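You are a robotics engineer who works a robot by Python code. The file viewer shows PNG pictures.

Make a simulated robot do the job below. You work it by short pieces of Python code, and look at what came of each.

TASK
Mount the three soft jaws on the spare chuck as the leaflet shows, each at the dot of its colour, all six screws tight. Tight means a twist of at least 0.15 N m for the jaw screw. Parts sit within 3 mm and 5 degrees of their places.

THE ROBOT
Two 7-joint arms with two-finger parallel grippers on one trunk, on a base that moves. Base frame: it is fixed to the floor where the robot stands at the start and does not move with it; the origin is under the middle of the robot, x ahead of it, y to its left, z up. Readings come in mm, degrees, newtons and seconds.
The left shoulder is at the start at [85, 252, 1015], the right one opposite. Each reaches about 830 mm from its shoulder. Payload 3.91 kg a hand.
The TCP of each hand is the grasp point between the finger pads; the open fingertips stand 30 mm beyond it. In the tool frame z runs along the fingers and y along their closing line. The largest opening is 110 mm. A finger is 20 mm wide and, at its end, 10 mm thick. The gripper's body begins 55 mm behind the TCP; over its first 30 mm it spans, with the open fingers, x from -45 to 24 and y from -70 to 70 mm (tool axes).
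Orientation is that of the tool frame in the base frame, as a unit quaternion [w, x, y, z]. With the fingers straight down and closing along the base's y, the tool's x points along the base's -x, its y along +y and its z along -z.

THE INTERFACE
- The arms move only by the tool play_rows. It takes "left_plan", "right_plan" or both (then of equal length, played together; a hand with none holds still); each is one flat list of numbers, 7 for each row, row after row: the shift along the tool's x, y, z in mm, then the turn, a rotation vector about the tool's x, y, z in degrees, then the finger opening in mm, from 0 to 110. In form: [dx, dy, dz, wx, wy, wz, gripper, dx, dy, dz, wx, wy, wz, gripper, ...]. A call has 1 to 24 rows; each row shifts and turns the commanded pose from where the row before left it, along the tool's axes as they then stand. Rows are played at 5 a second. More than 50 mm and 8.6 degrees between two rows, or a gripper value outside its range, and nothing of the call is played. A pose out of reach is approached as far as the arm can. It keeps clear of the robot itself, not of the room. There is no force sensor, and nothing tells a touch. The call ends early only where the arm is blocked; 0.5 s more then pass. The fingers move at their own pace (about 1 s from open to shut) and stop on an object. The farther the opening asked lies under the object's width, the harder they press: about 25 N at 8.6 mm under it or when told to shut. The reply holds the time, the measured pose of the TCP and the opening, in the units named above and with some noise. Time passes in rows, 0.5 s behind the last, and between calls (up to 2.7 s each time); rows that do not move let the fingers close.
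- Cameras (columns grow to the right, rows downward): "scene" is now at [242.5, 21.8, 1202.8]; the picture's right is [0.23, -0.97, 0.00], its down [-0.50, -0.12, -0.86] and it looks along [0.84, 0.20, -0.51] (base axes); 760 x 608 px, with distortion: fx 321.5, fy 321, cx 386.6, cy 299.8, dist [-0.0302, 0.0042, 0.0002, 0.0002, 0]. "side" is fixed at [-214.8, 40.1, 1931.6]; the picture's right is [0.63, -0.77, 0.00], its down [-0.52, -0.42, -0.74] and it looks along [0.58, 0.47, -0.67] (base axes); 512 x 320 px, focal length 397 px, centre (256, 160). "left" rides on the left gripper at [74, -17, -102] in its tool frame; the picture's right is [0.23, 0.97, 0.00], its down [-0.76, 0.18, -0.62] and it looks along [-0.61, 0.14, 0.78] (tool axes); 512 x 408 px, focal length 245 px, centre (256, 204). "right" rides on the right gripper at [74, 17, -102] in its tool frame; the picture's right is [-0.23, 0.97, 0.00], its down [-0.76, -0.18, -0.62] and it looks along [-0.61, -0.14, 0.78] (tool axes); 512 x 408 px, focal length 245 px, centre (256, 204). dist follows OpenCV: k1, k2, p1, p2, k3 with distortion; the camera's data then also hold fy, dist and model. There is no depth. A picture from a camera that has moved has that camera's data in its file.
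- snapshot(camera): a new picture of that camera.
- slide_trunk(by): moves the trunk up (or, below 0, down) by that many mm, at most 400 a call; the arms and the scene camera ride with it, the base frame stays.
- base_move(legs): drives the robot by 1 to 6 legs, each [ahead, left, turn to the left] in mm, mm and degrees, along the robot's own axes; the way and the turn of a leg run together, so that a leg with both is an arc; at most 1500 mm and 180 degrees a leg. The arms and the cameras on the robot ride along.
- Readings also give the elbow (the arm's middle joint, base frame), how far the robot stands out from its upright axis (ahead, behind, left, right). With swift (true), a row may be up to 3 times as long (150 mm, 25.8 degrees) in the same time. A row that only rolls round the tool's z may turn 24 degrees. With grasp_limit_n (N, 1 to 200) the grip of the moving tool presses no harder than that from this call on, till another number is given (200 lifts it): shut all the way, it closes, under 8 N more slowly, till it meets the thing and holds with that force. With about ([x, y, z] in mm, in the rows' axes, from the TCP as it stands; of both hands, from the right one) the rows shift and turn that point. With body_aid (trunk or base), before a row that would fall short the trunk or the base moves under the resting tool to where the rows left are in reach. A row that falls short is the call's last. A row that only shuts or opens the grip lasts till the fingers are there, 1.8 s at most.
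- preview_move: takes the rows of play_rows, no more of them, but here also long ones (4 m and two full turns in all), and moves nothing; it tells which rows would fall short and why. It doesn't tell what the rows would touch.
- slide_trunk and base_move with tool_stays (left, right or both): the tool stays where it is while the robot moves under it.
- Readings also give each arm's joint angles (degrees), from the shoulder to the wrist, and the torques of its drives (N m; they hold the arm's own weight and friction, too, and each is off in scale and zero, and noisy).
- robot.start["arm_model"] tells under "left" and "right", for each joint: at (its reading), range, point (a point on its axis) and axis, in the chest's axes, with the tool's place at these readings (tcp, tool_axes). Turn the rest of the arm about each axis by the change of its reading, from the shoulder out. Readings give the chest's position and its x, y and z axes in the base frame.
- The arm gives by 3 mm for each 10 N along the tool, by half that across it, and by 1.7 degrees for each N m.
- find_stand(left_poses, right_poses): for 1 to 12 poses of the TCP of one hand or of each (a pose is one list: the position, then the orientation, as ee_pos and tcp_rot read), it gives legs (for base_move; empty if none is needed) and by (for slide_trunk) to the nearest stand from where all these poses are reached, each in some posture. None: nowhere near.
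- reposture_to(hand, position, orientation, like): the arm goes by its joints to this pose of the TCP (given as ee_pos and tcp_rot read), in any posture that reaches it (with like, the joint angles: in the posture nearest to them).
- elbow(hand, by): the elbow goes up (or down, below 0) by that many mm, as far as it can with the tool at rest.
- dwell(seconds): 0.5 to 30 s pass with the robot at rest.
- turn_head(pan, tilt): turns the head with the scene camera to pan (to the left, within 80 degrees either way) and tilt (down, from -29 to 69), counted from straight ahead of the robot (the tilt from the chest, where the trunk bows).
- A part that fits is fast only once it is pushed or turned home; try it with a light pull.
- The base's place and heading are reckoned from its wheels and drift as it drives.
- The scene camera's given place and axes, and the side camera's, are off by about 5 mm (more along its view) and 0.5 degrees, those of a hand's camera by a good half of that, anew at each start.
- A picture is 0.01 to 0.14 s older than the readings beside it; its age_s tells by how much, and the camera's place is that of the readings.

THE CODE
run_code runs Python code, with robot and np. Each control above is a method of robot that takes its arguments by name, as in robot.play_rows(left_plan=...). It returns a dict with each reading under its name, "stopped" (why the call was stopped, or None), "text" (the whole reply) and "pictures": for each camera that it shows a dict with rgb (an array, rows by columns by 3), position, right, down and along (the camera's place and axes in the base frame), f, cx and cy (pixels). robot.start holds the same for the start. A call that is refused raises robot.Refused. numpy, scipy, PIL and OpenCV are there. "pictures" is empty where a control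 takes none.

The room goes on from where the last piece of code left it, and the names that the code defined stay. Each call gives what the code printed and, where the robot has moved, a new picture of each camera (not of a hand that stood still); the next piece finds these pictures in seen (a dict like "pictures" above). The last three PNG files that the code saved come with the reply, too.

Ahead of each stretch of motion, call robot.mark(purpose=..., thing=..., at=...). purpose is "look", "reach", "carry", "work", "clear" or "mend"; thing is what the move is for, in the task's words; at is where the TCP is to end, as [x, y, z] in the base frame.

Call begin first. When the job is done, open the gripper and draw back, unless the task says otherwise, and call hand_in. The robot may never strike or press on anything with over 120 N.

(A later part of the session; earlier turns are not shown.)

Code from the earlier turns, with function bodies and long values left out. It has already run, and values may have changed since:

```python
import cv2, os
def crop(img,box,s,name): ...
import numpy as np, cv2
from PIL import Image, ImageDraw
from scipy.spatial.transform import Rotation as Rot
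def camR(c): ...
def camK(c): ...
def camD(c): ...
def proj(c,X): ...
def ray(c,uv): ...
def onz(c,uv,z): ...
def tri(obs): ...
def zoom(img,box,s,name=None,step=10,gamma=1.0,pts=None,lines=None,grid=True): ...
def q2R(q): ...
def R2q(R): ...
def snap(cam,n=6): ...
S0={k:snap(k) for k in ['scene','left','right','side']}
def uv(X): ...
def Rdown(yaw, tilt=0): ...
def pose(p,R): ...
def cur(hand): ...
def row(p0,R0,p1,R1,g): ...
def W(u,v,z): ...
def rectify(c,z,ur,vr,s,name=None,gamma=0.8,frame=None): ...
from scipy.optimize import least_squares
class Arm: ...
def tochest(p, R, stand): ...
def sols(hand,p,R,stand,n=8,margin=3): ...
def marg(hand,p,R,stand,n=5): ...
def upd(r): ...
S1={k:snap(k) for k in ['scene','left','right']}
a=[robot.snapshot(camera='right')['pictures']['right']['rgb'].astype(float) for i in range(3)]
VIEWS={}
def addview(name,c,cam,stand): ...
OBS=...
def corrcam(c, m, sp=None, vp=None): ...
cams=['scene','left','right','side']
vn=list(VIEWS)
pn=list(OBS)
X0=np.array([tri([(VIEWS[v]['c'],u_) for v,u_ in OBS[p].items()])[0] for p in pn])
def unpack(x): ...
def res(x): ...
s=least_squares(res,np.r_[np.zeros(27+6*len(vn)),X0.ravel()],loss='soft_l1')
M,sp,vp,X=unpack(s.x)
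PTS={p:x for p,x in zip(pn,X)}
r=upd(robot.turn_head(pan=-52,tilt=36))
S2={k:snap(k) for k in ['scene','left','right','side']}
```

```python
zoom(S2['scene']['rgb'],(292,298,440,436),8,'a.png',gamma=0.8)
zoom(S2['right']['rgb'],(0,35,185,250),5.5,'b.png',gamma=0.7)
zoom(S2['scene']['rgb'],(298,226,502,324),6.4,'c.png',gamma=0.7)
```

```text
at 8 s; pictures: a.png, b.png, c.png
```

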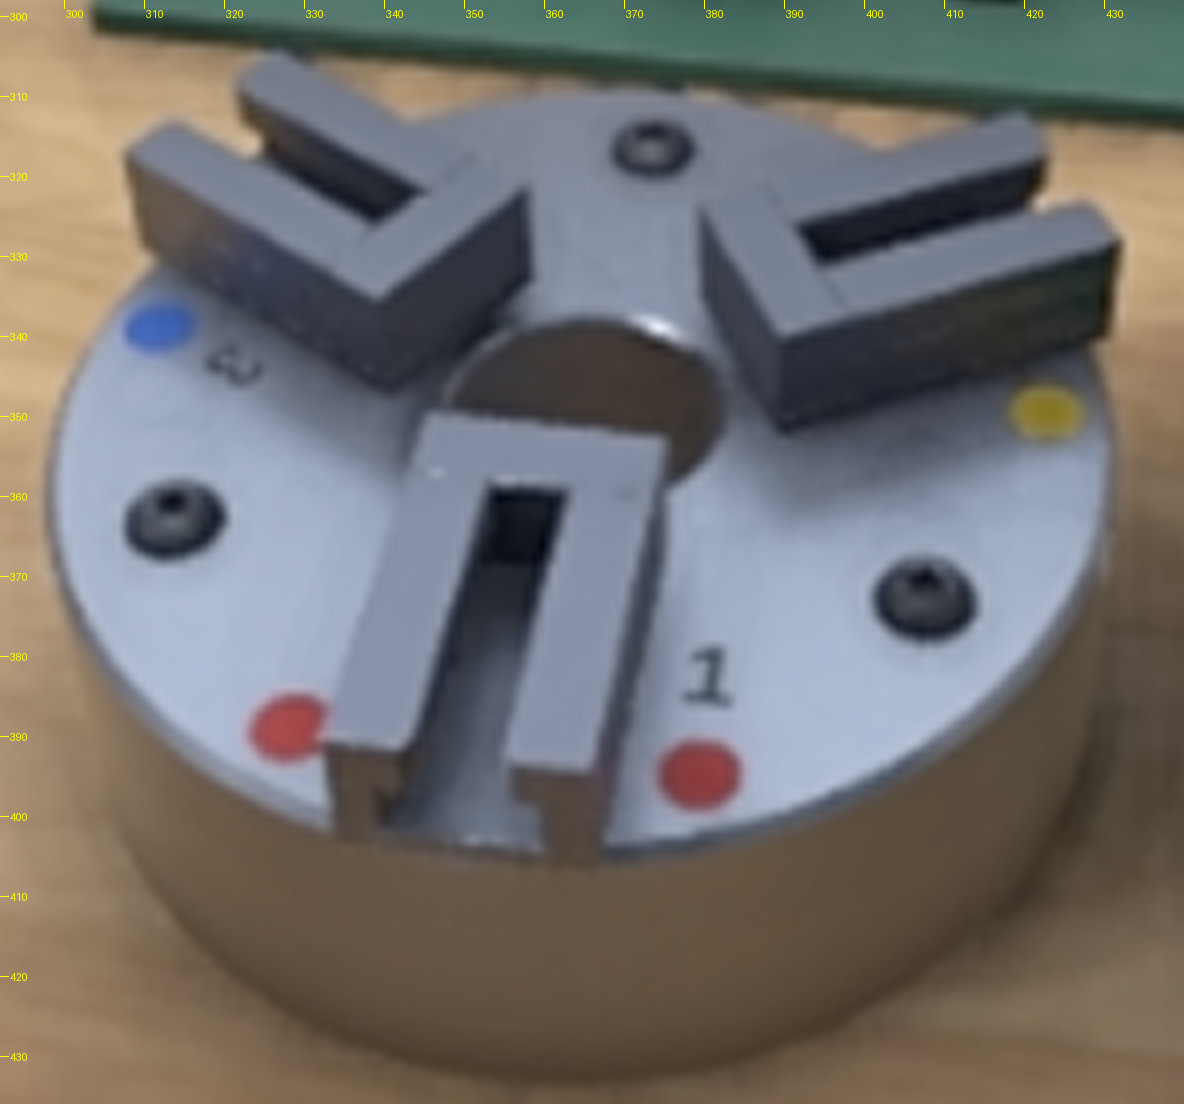

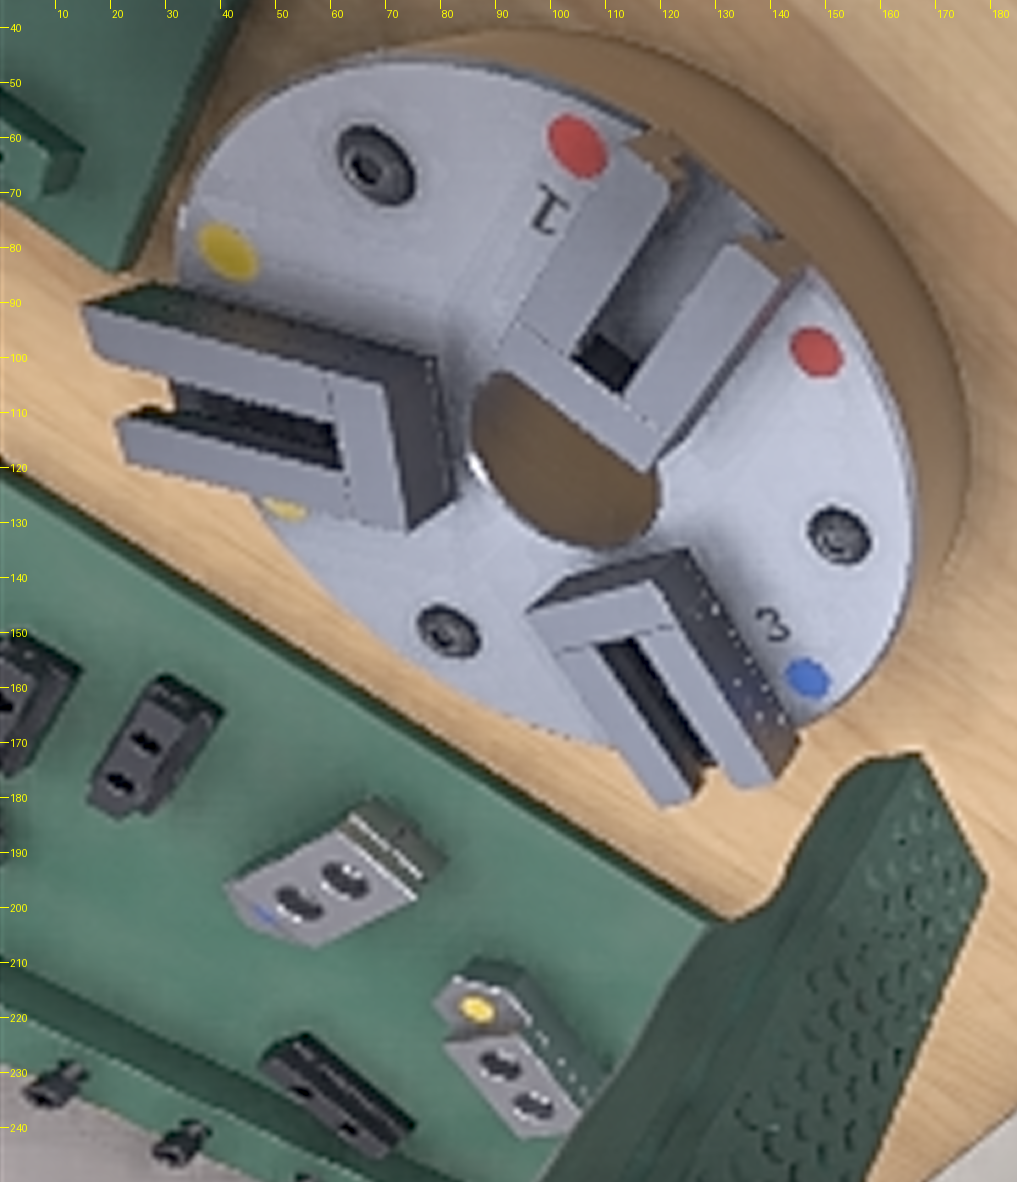

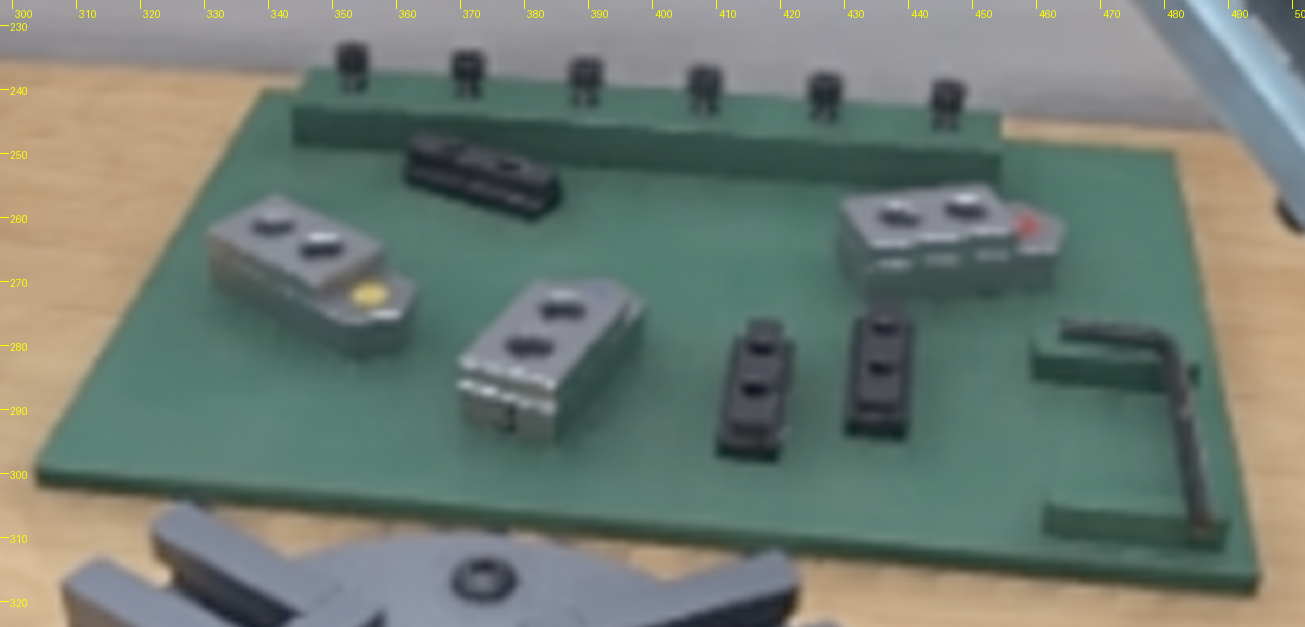

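```python
lib2 = r'''
from scipy.ndimage import map_coordinates, gaussian_filter
from scipy.optimize import least_squares
def Rz(a): 
    a=np.radians(a); c,s=np.cos(a),np.sin(a); return np.array([[c,-s,0],[s,c,0],[0,0,1.]])
class Mdl:
    """edges: (points Nx3, tangents); solids: convex polyhedra (A,b): A x<=b"""
    def __init__(s): s.P=[];s.T=[];s.tag=[];s.sol=[];s.R=np.eye(3);s.t=np.zeros(3);s.cur=''
    def frame(s,R,t): s.R=np.array(R,float); s.t=np.array(t,float)
    def line(s,a,b,n,m=0.12):
        a=np.array(a,float);b=np.array(b,float); f=np.linspace(m,1-m,n)[:,None] if n>1 else np.array([[.5]])
        s.P.append((a+(b-a)*f)@s.R.T+s.t); d=(b-a)/(np.linalg.norm(b-a)+1e-9); s.T.append(np.tile(s.R@d,(n,1))); s.tag+= [s.cur]*n
    def circ(s,c,r,n,a0=0,a1=360):
        a=np.radians(a0+(a1-a0)*(np.arange(n)+.5)/n)
        s.P.append((np.array(c,float)+r*np.c_[np.cos(a),np.sin(a),0*a])@s.R.T+s.t); s.T.append(np.c_[-np.sin(a),np.cos(a),0*a]@s.R.T); s.tag+=[s.cur]*n
    def prism(s,poly,z0,z1):
        poly=np.array(poly,float); e=np.roll(poly,-1,0)-poly; n=np.c_[e[:,1],-e[:,0]]; n/=np.linalg.norm(n,axis=1)[:,None]
        if np.sum(n*(poly-poly.mean(0)))<0: n=-n
        A=np.vstack([np.c_[n,np.zeros(len(n))],[0,0,1],[0,0,-1]]); b=np.r_[np.sum(n*poly,1),z1,-z0]
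        A=A@s.R.T; s.sol.append((A,b+A@s.t))
    def box(s,x0,x1,y0,y1,z0,z1): s.prism([(x0,y0),(x1,y0),(x1,y1),(x0,y1)],min(z0,z1),max(z0,z1))
    def cyl(s,c,r,z0,z1,n=24):
        a=np.arange(n)*2*np.pi/n; s.prism(np.c_[c[0]+r*np.cos(a),c[1]+r*np.sin(a)],z0,z1)
    def done(s): s.P=np.vstack(s.P); s.T=np.vstack(s.T); s.tag=np.array(s.tag); return s
def visible(P,C,sols,eps=0.15):
    ok=np.ones(len(P),bool); D=C-P
    for A,b in sols:
        num=(b-eps)-P@A.T; den=D@A.T
        with np.errstate(divide='ignore',invalid='ignore'): t=num/den
        lo=np.where(den<0,t,-np.inf).max(1); hi=np.where(den>0,t,np.inf).min(1)
        par=((np.abs(den)<1e-12)&(num<0)).any(1)
        ok&=~((np.maximum(lo,0)<np.minimum(hi,1))&~par)
    return ok
def measure(img,p,n,rng_,minc=5,sig=None):
    o=np.arange(-rng_-1,rng_+1.01,0.25); t=np.c_[-n[:,1],n[:,0]]
    prof=0
    for a in (-1,0,1):
        xy=p[:,None,:]+o[None,:,None]*n[:,None,:]+a*t[:,None,:]
        prof=prof+np.stack([map_coordinates(img[k],[xy[...,1],xy[...,0]],order=3,prefilter=False,mode='nearest') for k in range(3)],-1)/3
    g=np.linalg.norm(prof[:,4:]-prof[:,:-4],axis=2)/np.sqrt(3); oo=o[2:-2]
    lm=(g[:,1:-1]>=g[:,:-2])&(g[:,1:-1]>g[:,2:])
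    sc=np.where(lm,g[:,1:-1]*np.exp(-0.5*(oo[1:-1]/(sig or rng_*0.7))**2),0); i=sc.argmax(1)+1; k=np.arange(len(p))
    a,b,c=g[k,i-1],g[k,i],g[k,i+1]; off=oo[i]+0.25*0.5*(a-c)/np.minimum(a-2*b+c,-1e-9)
    return off,np.where(sc.max(1)>0,b,0)
from scipy.ndimage import spline_filter
def prep(c,gamma=1.0):
    if 'spl' not in c: c['spl']=[spline_filter(255*(np.asarray(c['rgb'],float)[...,k]/255)**gamma,3) for k in range(3)]
    return c['spl']
def edgefit(par,free,views,model,camf,rngs=(3,2,1.5,1.2),extra=None,minc=5,sig=0.3,verbose=True,skip=None):
    """par dict; free: dict name->(prior mean or None, sigma); views list of names; model(par,view)->Mdl; camf(par,view)->cam"""
    par=dict(par); names=list(free); mu=np.array([par[k] if free[k][0] is None else free[k][0] for k in names],float); sg=np.array([free[k][1] for k in names],float)
    def setp(x): p=dict(par); p.update(zip(names,x)); return p
    x=np.array([par[k] for k in names],float)
    for rg in rngs:
        p=setp(x); meas={}
        for v in views:
            m=model(p,v); c=camf(p,v); H,W_=c['rgb'].shape[:2]
            uv_=proj(c,m.P); t=proj(c,m.P+0.2*m.T)-uv_; t/=np.linalg.norm(t,axis=1)[:,None]+1e-12; n=np.c_[t[:,1],-t[:,0]]
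            ok=visible(m.P,c['position'],m.sol)&(uv_[:,0]>4)&(uv_[:,0]<W_-5)&(uv_[:,1]>4)&(uv_[:,1]<H-5)&((m.P-c['position'])@c['along']>10)
            mk=VIEWS[v].get('mask')
            if mk is not None: ok[ok]&=~mk[uv_[ok,1].round().astype(int),uv_[ok,0].round().astype(int)]
            if skip is not None: ok&=~skip(v,m,uv_)
            idx=np.where(ok)[0]
            if len(idx)==0: continue
            off,g=measure(prep(VIEWS[v]['c']),uv_[idx],n[idx],rg); k=g>minc
            meas[v]=(idx[k],uv_[idx][k]+off[k,None]*n[idx][k],n[idx][k],np.minimum(1,g[k]/(4*minc)))
        def res(x):
            p=setp(x); r=[]
            for v,(idx,q,n,w) in meas.items():
                r.append(np.sum((proj(camf(p,v),model(p,v).P[idx])-q)*n,1)*w/sig)
            return np.concatenate(r)
        def pri(x):
            r=(x-mu)/sg
            return r if extra is None else np.r_[r,extra(setp(x))]
        for it in range(2):
            r=res(x); q=pri(x); J=np.zeros((len(r),len(x))); Jp=np.zeros((len(q),len(x)))
            for j in range(len(x)):
                d=np.zeros(len(x)); d[j]=1e-3; J[:,j]=(res(x+d)-r)/1e-3; Jp[:,j]=(pri(x+d)-q)/1e-3
            dx=np.zeros(len(x)); cs=max(1.0,rg/1.2)
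            for k in range(8):
                w=1/(1+((r+J@dx)/cs)**2)/3
                Hs=J.T@(J*w[:,None])+Jp.T@Jp; dx=-np.linalg.solve(Hs,J.T@(w*r)+Jp.T@q)
            x=x+dx
            if np.abs(dx).max()<0.3: break
    r=res(x); sd=np.sqrt(np.diag(np.linalg.inv(Hs))); p=setp(x)
    if verbose: print('n',{v:len(m[0]) for v,m in meas.items()},'med|r|px %.2f'%(np.median(np.abs(r))*sig)); 
    if verbose>0: print(', '.join('%s=%.2f(%.2f)'%(k,p[k],s_) for k,s_ in zip(names,sd) if verbose>1 or not k.startswith('_')))
    p['#meas']=meas
    return p
def overlay(par,v,model,camf,name,s=None,box=None,gamma=0.7,pad=12):
    m=model(par,v); c=camf(par,v); uv_=proj(c,m.P); H,W_=c['rgb'].shape[:2]
    ok=visible(m.P,c['position'],m.sol)&(uv_[:,0]>0)&(uv_[:,0]<W_)&(uv_[:,1]>0)&(uv_[:,1]<H)
    if box is None: box=np.r_[uv_[ok].min(0)-pad,uv_[ok].max(0)+pad]
    box=[int(b) for b in box]
    if s is None: s=min(12,1000/max(box[2]-box[0],box[3]-box[1]))
    I=zoom(c['rgb'],box,s,gamma=gamma); d=ImageDraw.Draw(I); t=proj(c,m.P+0.2*m.T)-uv_; t/=np.linalg.norm(t,axis=1)[:,None]+1e-12
    for p,tt in zip(uv_[ok],t[ok]):
        q=(p-box[:2])*s; d.line([tuple(q-3*tt),tuple(q+3*tt)],fill=(255,0,255))
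    if name: I.save(name)
    return I
'''
open('lib2.py','w').write(lib2); exec(lib2)
for k in S2: addview(k+'2',S2[k],k,2)
SL={'red':180,'yellow':300,'blue':60}
def add_chuck(m,p,edges=True):
    for k,a in SL.items():
        m.frame(Rz(p['ca']+a),[p['cx'],p['cy'],p['cz']]); m.cur='c_'+k
        r0,r1,w,H,s,rs,sw,hl=[p[x] for x in ['r0','r1','w','H','s','rs','sw','hl']]
        m.box(r0,rs,-w,w,0,H)
        for g in (-1,1):
            m.box(rs-1,r1,g*sw,g*w,0,H); m.box(rs-1,r1,g*s,g*w,hl,H)
            if not edges: continue
            m.line([r0,g*w,H],[r1,g*w,H],14,.05); m.line([r0,g*w,0],[r1,g*w,0],12,.06)
            m.line([rs,g*s,H],[r1,g*s,H],12,.07); m.line([r1,g*s,H],[r1,g*w,H],4,.2)
            m.line([r0,g*w,0],[r0,g*w,H],4,.2); m.line([r1,g*w,0],[r1,g*w,H],4,.2)
            m.line([r1,g*sw,0],[r1,g*sw,hl],3,.25); m.line([r1,g*s,hl],[r1,g*sw,hl],1); m.line([r1,g*s,hl],[r1,g*s,H],2,.35)
            m.circ([p['dr'],g*p['dt'],p['dz']],p['dR'],12)
        if edges:
            m.line([r0,-w,H],[r0,w,H],8); m.line([r0,-w,0],[r0,w,0],8); m.line([rs,-s,H],[rs,s,H],3,.25); m.line([rs,-s,0],[rs,s,0],3,.25)
            m.cur='c_rim'; m.circ([0,0,0],p['R1'],22,16,104); m.circ([0,0,0],p['Rb'],8,0,120)
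    m.cyl([0,0],p['R1'],-50,0,48)
def chuckM(p,v): m=Mdl(); add_chuck(m,p); return m.done()
def camf(p,v):
    w=VIEWS[v]; g=lambda pre:np.array([p.get(pre+str(i),0.) for i in range(6)])
    sp=None if w['cam']=='side' and False else g('st%d_'%w['stand'])[:3]
    if w['cam']=='side': sp=g('st0_')[:3]
    return corrcam(w['c'],g('m'+w['cam']),sp,g('_'+v+'_'))
c0=W(707.5,-52.5,0)
G=dict(cx=c0[0],cy=c0[1],cz=903.,ca=16.6+.7,r0=20.7,r1=80.6,w=17.8,H=21.,s=6.5,rs=32.,sw=11.,hl=11.,dr=63.,dt=29.,dz=0.,dR=5.5,R1=78.5,Rb=21.)
for j,cn in enumerate(cams):
    for i in range(6): G['m'+cn+str(i)]=M[j,i]
for i in range(3): G['st1_%d'%i]=sp[i]
I=[overlay(G,v,chuckM,camf,n) for v,n in [('scene2','a.png'),('right2','b.png'),('left1','c.png')]]
```

```text
at 8 s; pictures: a.png, b.png, c.png
```

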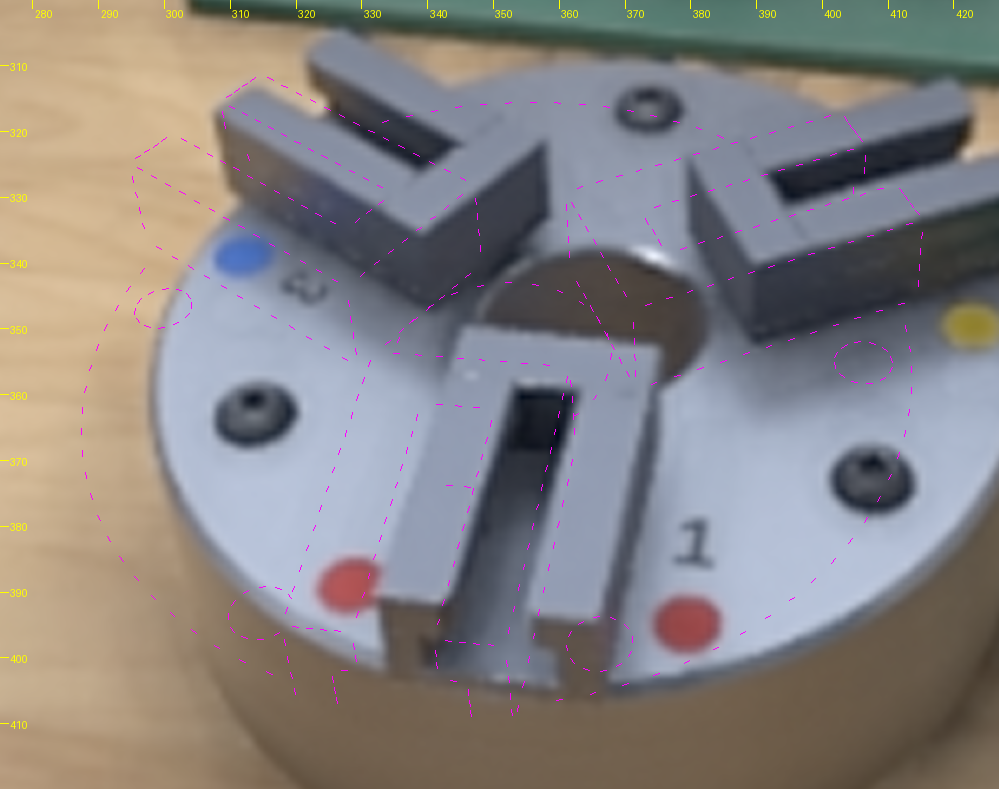

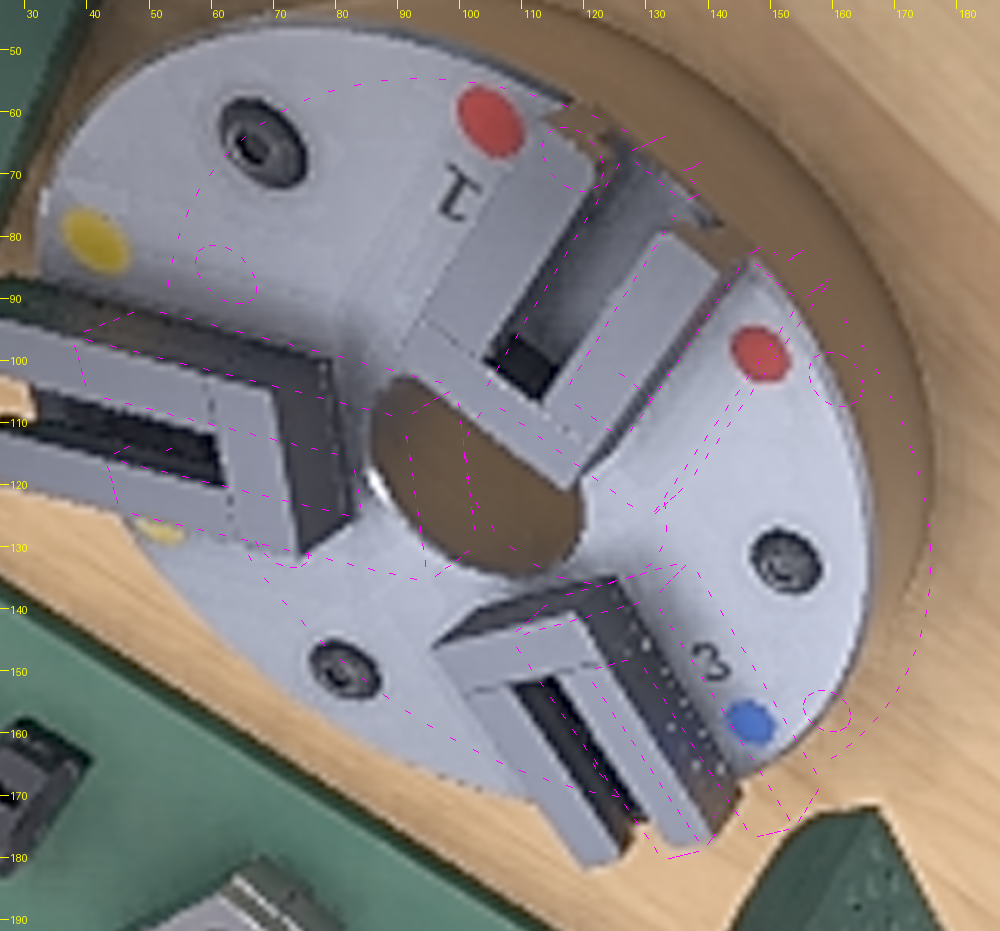

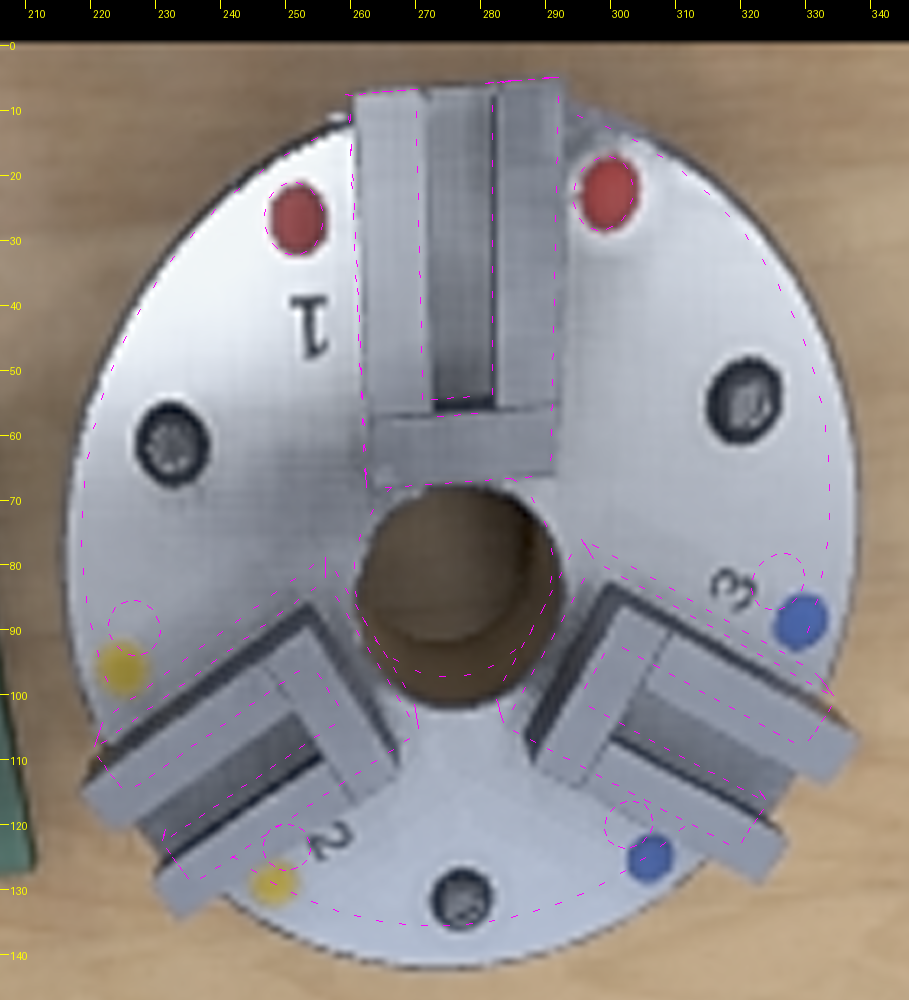

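```python
P2={'bA':{'scene2':(312,338.8),'right2':(146.8,158.2)},'rL':{'scene2':(328.2,389),'right2':(148.3,99)},'rR':{'scene2':(379.4,395),'right2':(105,61.5)},'yA':{'scene2':(422.8,349.4),'right2':(41.3,81)},
 'ydot':{'scene2':(355.8,272),'right2':(86.6,218.4)},'rdot':{'scene2':(458.5,261.3)},'nB1':{'scene2':(416,286.8),'right2':(26.5,170)},'nB2':{'scene2':(417,280.3),'right2':(22,177)},
 'matFL':{'scene2':(303.7,299.2)},'matFR':{'scene2':(494.6,315.6)},'matBR':{'scene2':(481.4,250)},'matBL':{'scene2':(338.8,240)},'s1':{'scene2':(353.2,233.5)},'s6':{'scene2':(446.3,239.5)},
 'yh1':{'scene2':(348.2,264.3),'right2':(91,228.7)},'yh2':{'scene2':(340.6,261.3),'right2':(97,236)},'bh1':{'scene2':(386,274),'right2':(54.3,199.4)},'bh2':{'scene2':(380.6,279.8),'right2':(62.8,195)},
 'rh1':{'scene2':(449,258.5)},'rh2':{'scene2':(438.6,259.7)},'nC1':{'scene2':(435.7,283.6)},'nC2':{'scene2':(436.4,277.3)},'nA1':{'right2':(63.3,240.2)},'nA2':{'right2':(54.8,233.3)}}
for k,v in P2.items(): OBS[k].update(v)
vn=[v for v in VIEWS if v not in('side1','side2')]
def unpack(x): return x[:24].reshape(4,6),x[24:30].reshape(2,3),x[30:30+6*len(vn)].reshape(-1,6),x[30+6*len(vn):].reshape(-1,3)
def res(x):
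    M,sp,vp,X=unpack(x); r=[]
    for j,v in enumerate(vn):
        w=VIEWS[v]; c=corrcam(w['c'],M[cams.index(w['cam'])],sp[w['stand']] if w['stand']<2 else None,vp[j])
        idx=[i for i,p in enumerate(pn) if v in OBS[p]]
        if idx: r.append(((proj(c,X[idx])-np.array([OBS[pn[i]][v] for i in idx]))/0.3).ravel())
    sg=np.array([[3,3,5,.3,.3,.3],[1.7,1.7,3,.2,.2,.2],[1.7,1.7,3,.2,.2,.2],[3,3,5,.3,.3,.3]])
    r+= [(M/sg).ravel(),(sp[1]-sp[0])/np.array([4,4,.4]),sp[1]/np.array([30,30,3]),(vp/np.array([.4,.4,.4,.05,.05,.05])).ravel()]
    for grp in [['bA','bB','rL','rR','yA'],['j1ol','j1or','j1il','j1ir','j3a','j3b','j3c','j2a','j2c','j2d'],['matFL','matFR','matBR','matBL','m2FL','m2FR','m2BR'],['ydot','rdot','bdot'],['yh1','yh2','bh1','bh2','rh1','rh2'],['nB1','nB2','nC1','nC2','nA1','nA2'],['s1','s6']]:
        z=X[[pn.index(g) for g in grp],2]; r.append((z-z.mean())/0.1)
    return np.concatenate(r)
s=least_squares(res,np.r_[np.zeros(30+6*len(vn)),X.ravel()])
s=least_squares(res,s.x,loss='soft_l1')
M,sp,vp,X=unpack(s.x); print(M,sp,np.sqrt(np.mean(s.fun**2)))
PTS={p:x for p,x in zip(pn,X)}
for p in pn: print(p,PTS[p],uv(PTS[p])[0])
```

```text
[[-2.88 -4.16  0.85 -0.04 -0.26 -0.13]
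 [-0.39 -0.2   3.91  0.27 -0.14  0.09]
 [-0.41  0.11 -0.28 -0.07  0.12  0.08]
 [ 0.47  1.77 -5.73  0.12 -0.11 -0.06]] [[ 7.02  4.82 -1.53]
 [ 6.15  5.24 -1.43]] 0.6363984123859995
bA [698.18 213.54 902.3 ] [730.09   5.18 902.3 ]
bB [754.92 198.98 902.3 ] [780.31 -24.99 902.3 ]
rL [635.64 149.54 902.31] [651.87 -38.28 902.31]
rR [651.42  93.33 902.28] [650.93 -96.66 902.28]
yA [738.41  71.38 902.28] [ 728.03 -142.55  902.28]
j1ol [621.94 133.79 923.76] [634.24 -49.47 923.76]
j1or [631.29  99.24 923.75] [633.33 -85.25 923.75]
j1il [679.43 150.02 923.76] [693.97 -50.34 923.76]
j1ir [689.22 115.91 923.77] [693.61 -85.83 923.77]
j3a [698.72 169.49 923.75] [718.02 -37.19 923.75]
j3b [733.13 161.54 923.74] [748.73 -54.63 923.74]
j3c [713.7  228.11 923.75] [749.12  14.71 923.75]
j2a [715.64 108.15 923.74] [ 716.71 -100.81  923.74]
j2c [758.74  67.18 923.78] [ 746.31 -152.39  923.78]
j2d [784.22  92.36 923.75] [ 777.92 -135.53  923.75]
ydot [918.92 265.66 872.17] [956.52  -7.94 872.17]
rdot [1041.74   91.58  872.15] [1024.49 -209.85  872.15]
bdot [945.61 202.4  872.17] [964.02 -76.19 872.17]
yh1 [925.62 285.77 880.5 ] [968.68   9.42 880.5 ]
yh2 [932.08 306.18 880.49] [980.71  27.14 880.49]
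bh1 [922.46 203.11 880.49] [942.04 -68.89 880.49]
bh2 [900.15 204.   880.49] [920.92 -61.67 880.49]
rh1 [1029.32  109.36  880.5 ] [1017.66 -189.26  880.5 ]
rh2 [1016.06  127.36  880.5 ] [1010.1  -168.22  880.5 ]
nB1 [918.89 141.76 870.4 ] [ 921.09 -126.67  870.4 ]
nB2 [940.06 146.92 870.41] [ 942.86 -127.77  870.41]
nC1 [943.88 111.73 870.4 ] [ 936.46 -162.58  870.4 ]
nC2 [965.59 116.51 870.41] [ 958.63 -164.21  870.41]
nA1 [1019.19  286.19  870.42] [1058.48  -16.91  870.42]
nA2 [1016.32  263.69  870.4 ] [1049.3   -37.65  870.4 ]
s1 [1045.45  338.75  885.55] [1098.65   25.96  885.55]
s6 [1099.65  134.2   885.55] [1092.16 -185.55  885.55]
matFL [824.5  325.42 851.44] [883.11  76.31 851.44]
matFR [912.84  -4.53 851.44] [ 873.5  -265.13  851.44]
matBR [1154.19   60.58  851.46] [1123.4  -271.69  851.46]
matBL [1067.46  391.76  851.45] [1134.89   70.47  851.45]
m2FL [600.24  -8.96 851.44] [ 572.66 -180.06  851.44]
m2FR [ 635.25 -133.09  851.46] [ 570.75 -309.03  851.46]
m2BR [845.   -73.68 851.46] [ 788.73 -312.02  851.46]
m2h1 [754.87 -66.35 866.13] [ 704.45 -279.24  866.13]
keyS [986.33  69.15 870.66] [ 964.98 -215.51  870.66]
keyL [905.56  13.25 869.85] [ 871.6  -246.01  869.85]
at 8 s; pictures: none, as the robot has not moved
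```

```python
for j,cn in enumerate(cams):
    for i in range(6): G['m'+cn+str(i)]=M[j,i]
for k in range(2):
    for i in range(3): G['st%d_%d'%(k,i)]=sp[k,i]
cc=(PTS['j1il']+PTS['j1ir'])/2; d=cc-(PTS['j1ol']+PTS['j1or'])/2; d/=np.linalg.norm(d)
G.update(cx=cc[0]+25.5*d[0],cy=cc[1]+25.5*d[1],cz=902.3,ca=15.9,r0=25.5,r1=85.5,rs=37.5,dr=68,R1=82,H=21.4)
def vfree(views,t=.4,r=.05): return {'_%s_%d'%(v,i):(0,t if i<3 else r) for v in views for i in range(6)}
def mfree(cn,t=1,r=.1): return {'m%s%d'%(cn,i):(None,t if i<3 else r) for i in range(6)}
def fill(G,free):
    for k in free: G.setdefault(k,0.)
    return G
vs=['scene0','scene1','left1','scene2','right2']
free={k:(None,3) for k in 'cx cy cz ca r0 r1 w H s rs sw hl dr dt dR R1 Rb'.split()}; free['dz']=(0.2,.5)
free.update(vfree(vs,.6,.06))
G=edgefit(fill(G,free),free,vs,chuckM,camf,rngs=(4,3,2,1.5,1.2))
I=[overlay(G,v,chuckM,camf,n) for v,n in [('scene2','a.png'),('right2','b.png'),('scene1','c.png')]]
```

```text
n {'scene0': 387, 'scene1': 424, 'left1': 478, 'scene2': 417, 'right2': 445} med|r|px 0.12
cx=709.87(0.53), cy=140.05(0.40), cz=901.64(0.68), ca=15.70(0.04), r0=26.36(0.08), r1=86.49(0.17), w=18.09(0.05), H=22.01(0.10), s=6.00(0.04), rs=38.25(0.13), sw=11.22(0.22), hl=12.96(0.57), dr=68.59(0.15), dt=29.24(0.09), dR=5.83(0.05), R1=83.74(0.16), Rb=22.76(0.12), dz=0.22(0.12)
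at 8 s; pictures: a.png, b.png, c.png
```

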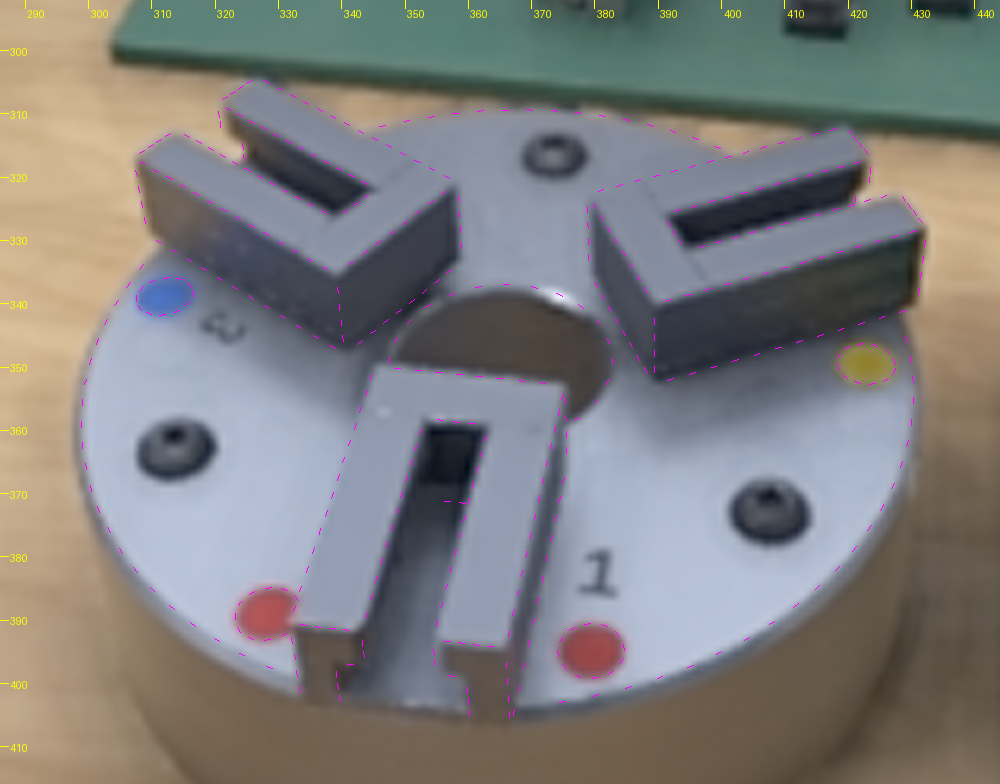

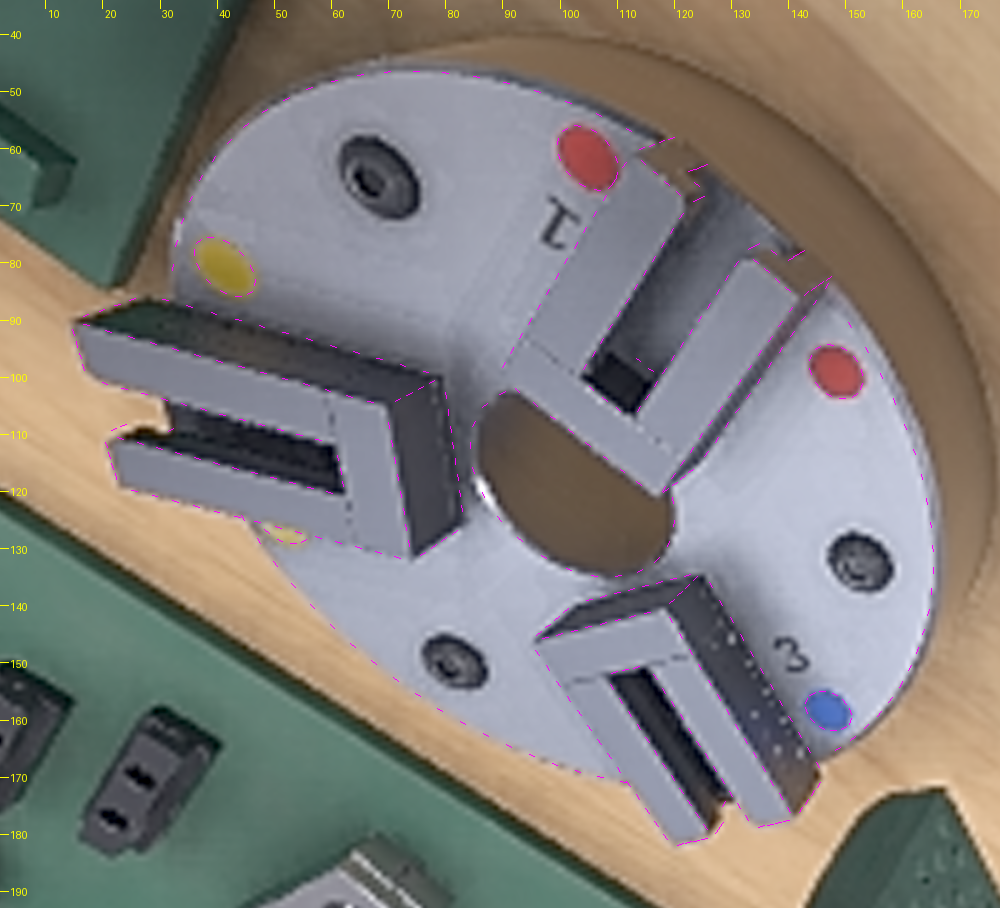

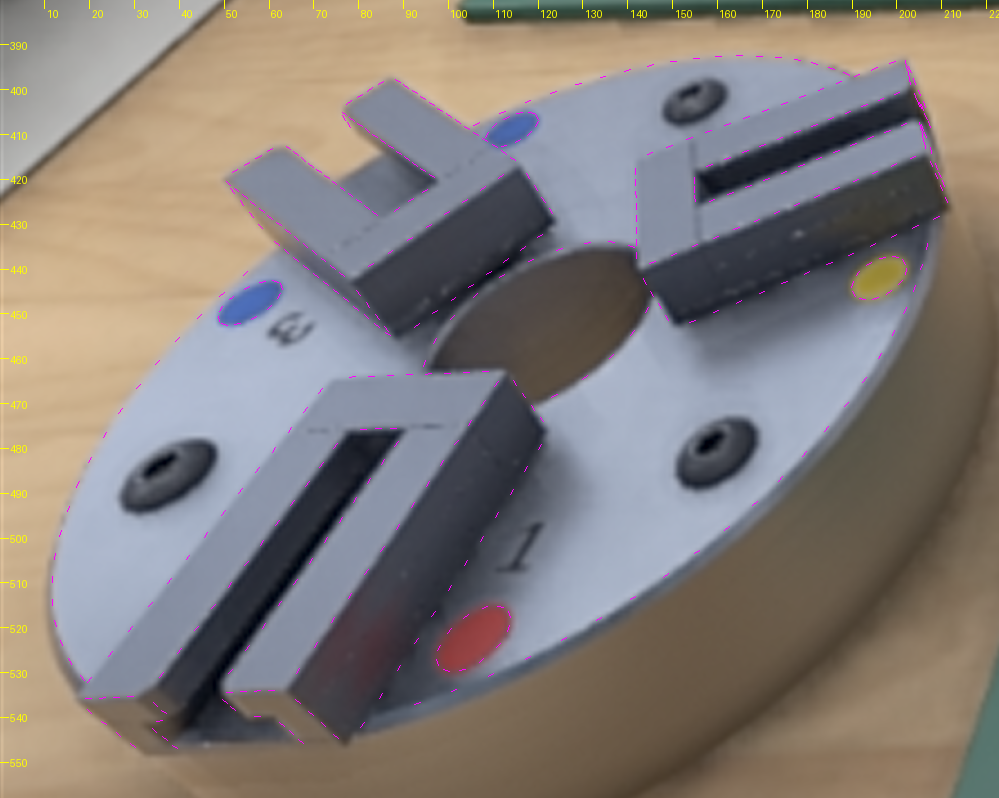

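```python
def add_chuck(m,p,edges=True):
    for k,a in SL.items():
        m.frame(Rz(p['ca']+a),[p['cx'],p['cy'],p['cz']]); m.cur='c_'+k
        r0,r1,w,H,s,rs,sw,hl,hf=[p[x] for x in ['r0','r1','w','H','s','rs','sw','hl','hf']]
        m.box(r0,rs,-w,w,0,H); m.box(r0,r1,-w,w,0,hf)
        for g in (-1,1):
            m.box(rs-1,r1,g*sw,g*w,0,H); m.box(rs-1,r1,g*s,g*w,hl,H)
            if not edges: continue
            m.line([r0,g*w,H],[r1,g*w,H],14,.05); m.line([r0,g*w,0],[r1,g*w,0],12,.06)
            m.line([rs,g*s,H],[r1,g*s,H],12,.07); m.line([r1,g*s,H],[r1,g*w,H],4,.2)
            m.line([r0,g*w,0],[r0,g*w,H],4,.2); m.line([r1,g*w,0],[r1,g*w,H],4,.2)
            m.line([r1,g*sw,hf],[r1,g*sw,hl],3,.3); m.line([r1,g*s,hl],[r1,g*sw,hl],2,.4); m.line([r1,g*s,hl],[r1,g*s,H],2,.35)
            m.circ([p['dr'],g*p['dt'],p['dz']],p['dR'],12)
        if edges:
            m.line([r0,-w,H],[r0,w,H],8); m.line([r0,-w,0],[r0,w,0],8); m.line([rs,-s,H],[rs,s,H],3,.25); m.line([rs,-s,hf],[rs,s,hf],3,.25); m.line([r1,-sw,hf],[r1,sw,hf],5,.2)
            m.cur='c_rim'; m.circ([0,0,0],p['R1'],22,16,104); m.circ([0,0,0],p['Rb'],8,0,120)
    m.cyl([0,0],p['R1'],-50,0,48)
def add_nut(m,p,R,t,edges=True,tag='nut'):
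    # origin: bottom, midway between the holes; x along the nut
    m.frame(R,t); m.cur=tag; a,b,fw,fh,tw,nh=[p[k] for k in ['na','nb','fw','fh','tw','nh']]
    m.box(-a,b,-fw,fw,0,fh); m.box(-a,b,-tw,tw,0,nh)
    if not edges: return
    for g in (-1,1):
        m.line([-a,g*fw,0],[b,g*fw,0],10); m.line([-a,g*fw,fh],[b,g*fw,fh],10); m.line([-a,g*tw,nh],[b,g*tw,nh],10)
        m.circ([g*p['hp']/2,0,nh],p['nr'],8)
    for x in (-a,b):
        m.line([x,-fw,0],[x,fw,0],5,.2); m.line([x,-tw,nh],[x,tw,nh],3,.25)
        for g in (-1,1):
            m.line([x,g*fw,0],[x,g*fw,fh],2,.35); m.line([x,g*tw,fh],[x,g*tw,nh],2,.35); m.line([x,g*tw,fh],[x,g*fw,fh],1)
def add_jaw(m,p,R,t,edges=True,tag='jaw'):
    # origin: bottom, midway between the holes; +x toward the nose
    m.frame(R,t); m.cur=tag; a,b,c,d,w,nw,h1,h2=[p[k] for k in ['ja','jb','jc','jd','jw','jn','jh1','jh2']]
    poly=[(-a,-w),(c,-w),(d,-nw),(d,nw),(c,w),(-a,w)]
    m.prism(poly,0,h1); m.box(-a,b,-w,w,0,h2)
    if not edges: return
    for g in (-1,1):
        m.line([-a,g*w,0],[c,g*w,0],10); m.line([-a,g*w,h2],[b,g*w,h2],10); m.line([b,g*w,h1],[c,g*w,h1],2,.3)
        for z in (0,h1): m.line([c,g*w,z],[d,g*nw,z],3,.25)
        m.line([-a,g*w,0],[-a,g*w,h2],5,.15); m.line([c,g*w,0],[c,g*w,h1],3,.25); m.line([d,g*nw,0],[d,g*nw,h1],3,.25); m.line([b,g*w,h1],[b,g*w,h2],1)
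        m.circ([g*p['hp']/2,0,h2],p['jr'],12)
    m.line([-a,-w,h2],[-a,w,h2],7); m.line([b,-w,h2],[b,w,h2],7); m.line([b,-w,h1],[b,w,h1],6)
    for g in (-1,1): m.line([-a,g*7,0],[-a,g*w,0],2,.3)
    for z in (0,h1): m.line([d,-nw,z],[d,nw,z],3,.25)
    m.circ([p['jdx'],0,h1+.2],p['jdr'],10)
def setpart(n,h1,h2):
    c=(PTS[h1]+PTS[h2])/2; d=PTS[h1]-PTS[h2]; G[n+'x'],G[n+'y'],G[n+'a']=c[0],c[1],np.degrees(np.arctan2(d[1],d[0]))
for n,h1,h2 in [('A','nA1','nA2'),('B','nB2','nB1'),('C','nC2','nC1'),('Y','yh1','yh2'),('L','bh1','bh2'),('D','rh1','rh2')]: setpart(n,h1,h2)
G.update(hf=5.,hl=14.,mz=851.,na=30.,nb=26.,fw=10.,fh=8.,tw=5.5,nh=19.,hp=22.,nr=3.2,ja=26.,jb=23.,jc=33.,jd=44.,jw=15.,jn=6.,jh1=21.,jh2=29.5,jr=5.8,jdx=31.,jdr=5.5)
def matM(p,v):
    m=Mdl()
    for n in 'ABC': add_nut(m,p,Rz(p[n+'a']),[p[n+'x'],p[n+'y'],p['mz']],tag=n)
    for n in 'YLD': add_jaw(m,p,Rz(p[n+'a']),[p[n+'x'],p[n+'y'],p['mz']],tag=n)
    return m.done()
I=[overlay(G,v,matM,camf,n) for v,n in [('scene2','a.png'),('left1','b.png'),('scene1','c.png')]]
```

```text
at 8 s; pictures: a.png, b.png, c.png
```

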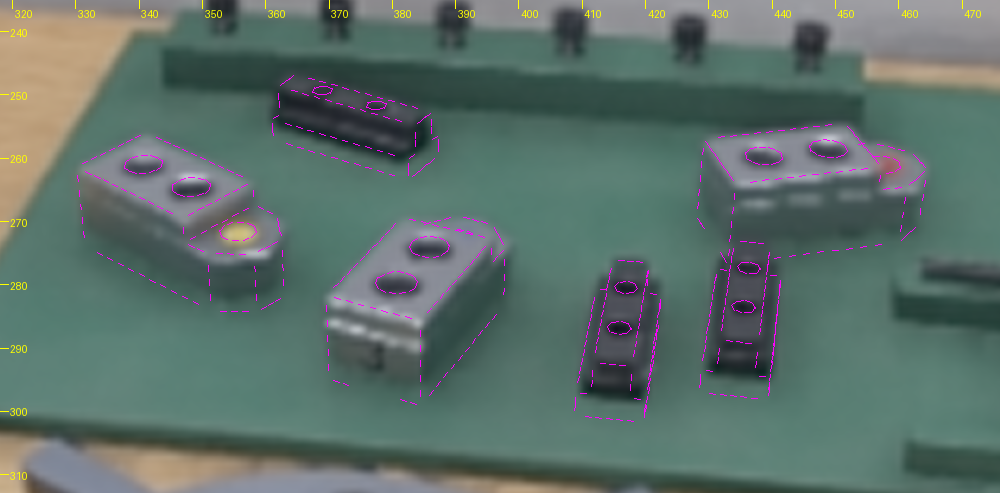

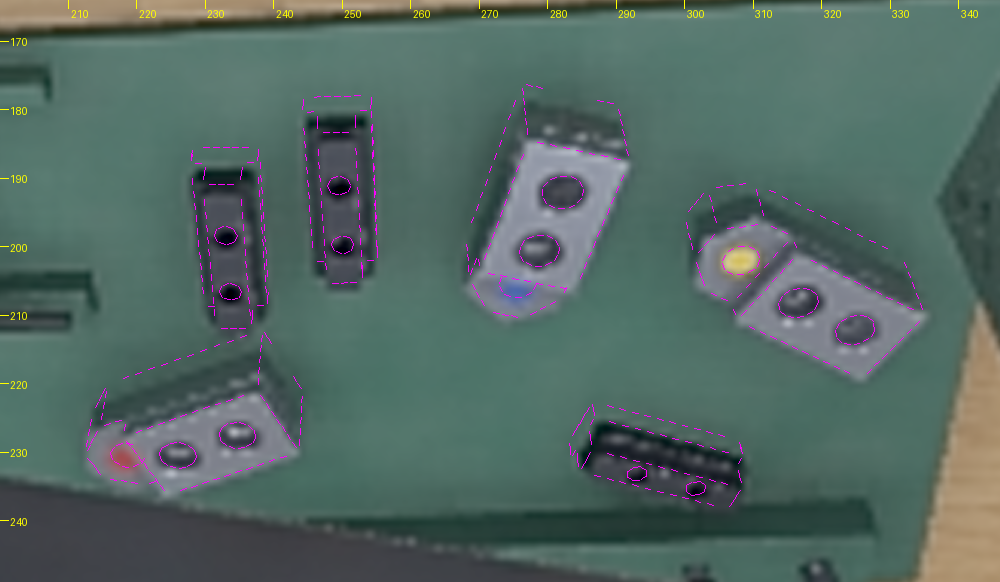

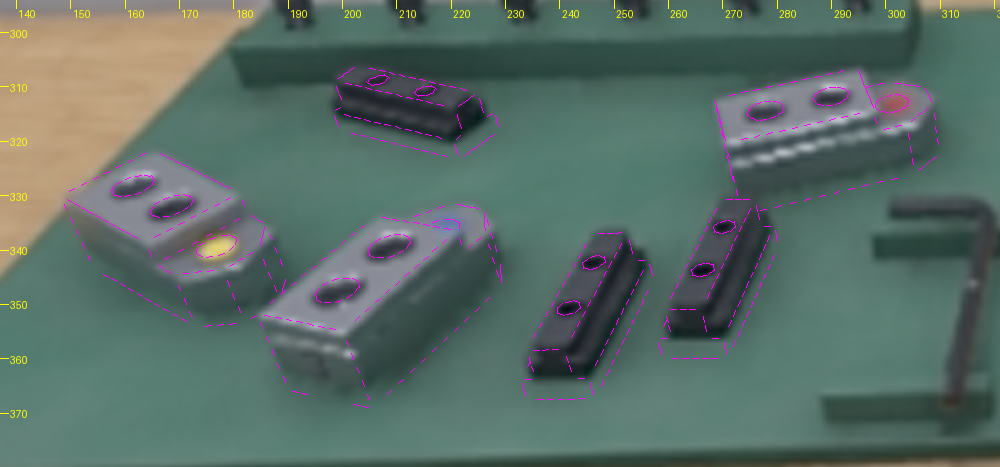

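```python
G.update(mz=857.,nh=13.4,fh=6.,fw=9.5,jh1=15.,jh2=23.5)
vs=['scene1','left1','scene2','right2']
free={k:(None,2) for k in 'mz na nb fw fh tw nh hp nr ja jb jc jd jw jn jh1 jh2 jr jdx jdr'.split()}
free.update({n+k:(None,3) for n in 'ABCYLD' for k in 'xya'})
free.update(vfree(vs,.6,.06))
for k in list(free):
    if k.startswith('_'): free[k]=(G[k],free[k][1]/2)
G=edgefit(fill(G,free),free,vs,matM,camf,rngs=(2,1.5,1.2),minc=3)
I=[overlay(G,v,matM,camf,n) for v,n in [('scene2','a.png'),('left1','b.png'),('scene1','c.png')]]
```

```text
n {'scene1': 567, 'left1': 601, 'scene2': 591, 'right2': 424} med|r|px 0.15
mz=856.76(0.54), na=27.93(0.24), nb=27.56(0.32), fw=9.53(0.07), fh=5.94(0.21), tw=5.70(0.09), nh=13.29(0.18), hp=22.15(0.21), nr=3.36(0.12), ja=26.24(0.19), jb=24.40(0.20), jc=37.06(0.32), jd=45.24(0.29), jw=15.29(0.08), jn=3.25(0.52), jh1=14.45(0.23), jh2=22.43(0.19), jr=6.51(0.09), jdx=31.76(0.30), jdr=4.84(0.18), Ax=1017.92(0.67), Ay=275.01(0.46), Aa=82.27(0.53), Bx=929.97(0.58), By=144.45(0.28), Ba=13.61(0.25), Cx=955.29(0.61), Cy=114.32(0.26), Ca=13.80(0.30), Yx=929.53(0.56), Yy=296.50(0.45), Ya=-108.34(0.30), Lx=911.77(0.55), Ly=203.74(0.33), La=-1.87(0.26), Dx=1023.59(0.69), Dy=118.54(0.30), Da=-54.00(0.49)
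at 8 s; pictures: a.png, b.png, c.png
```

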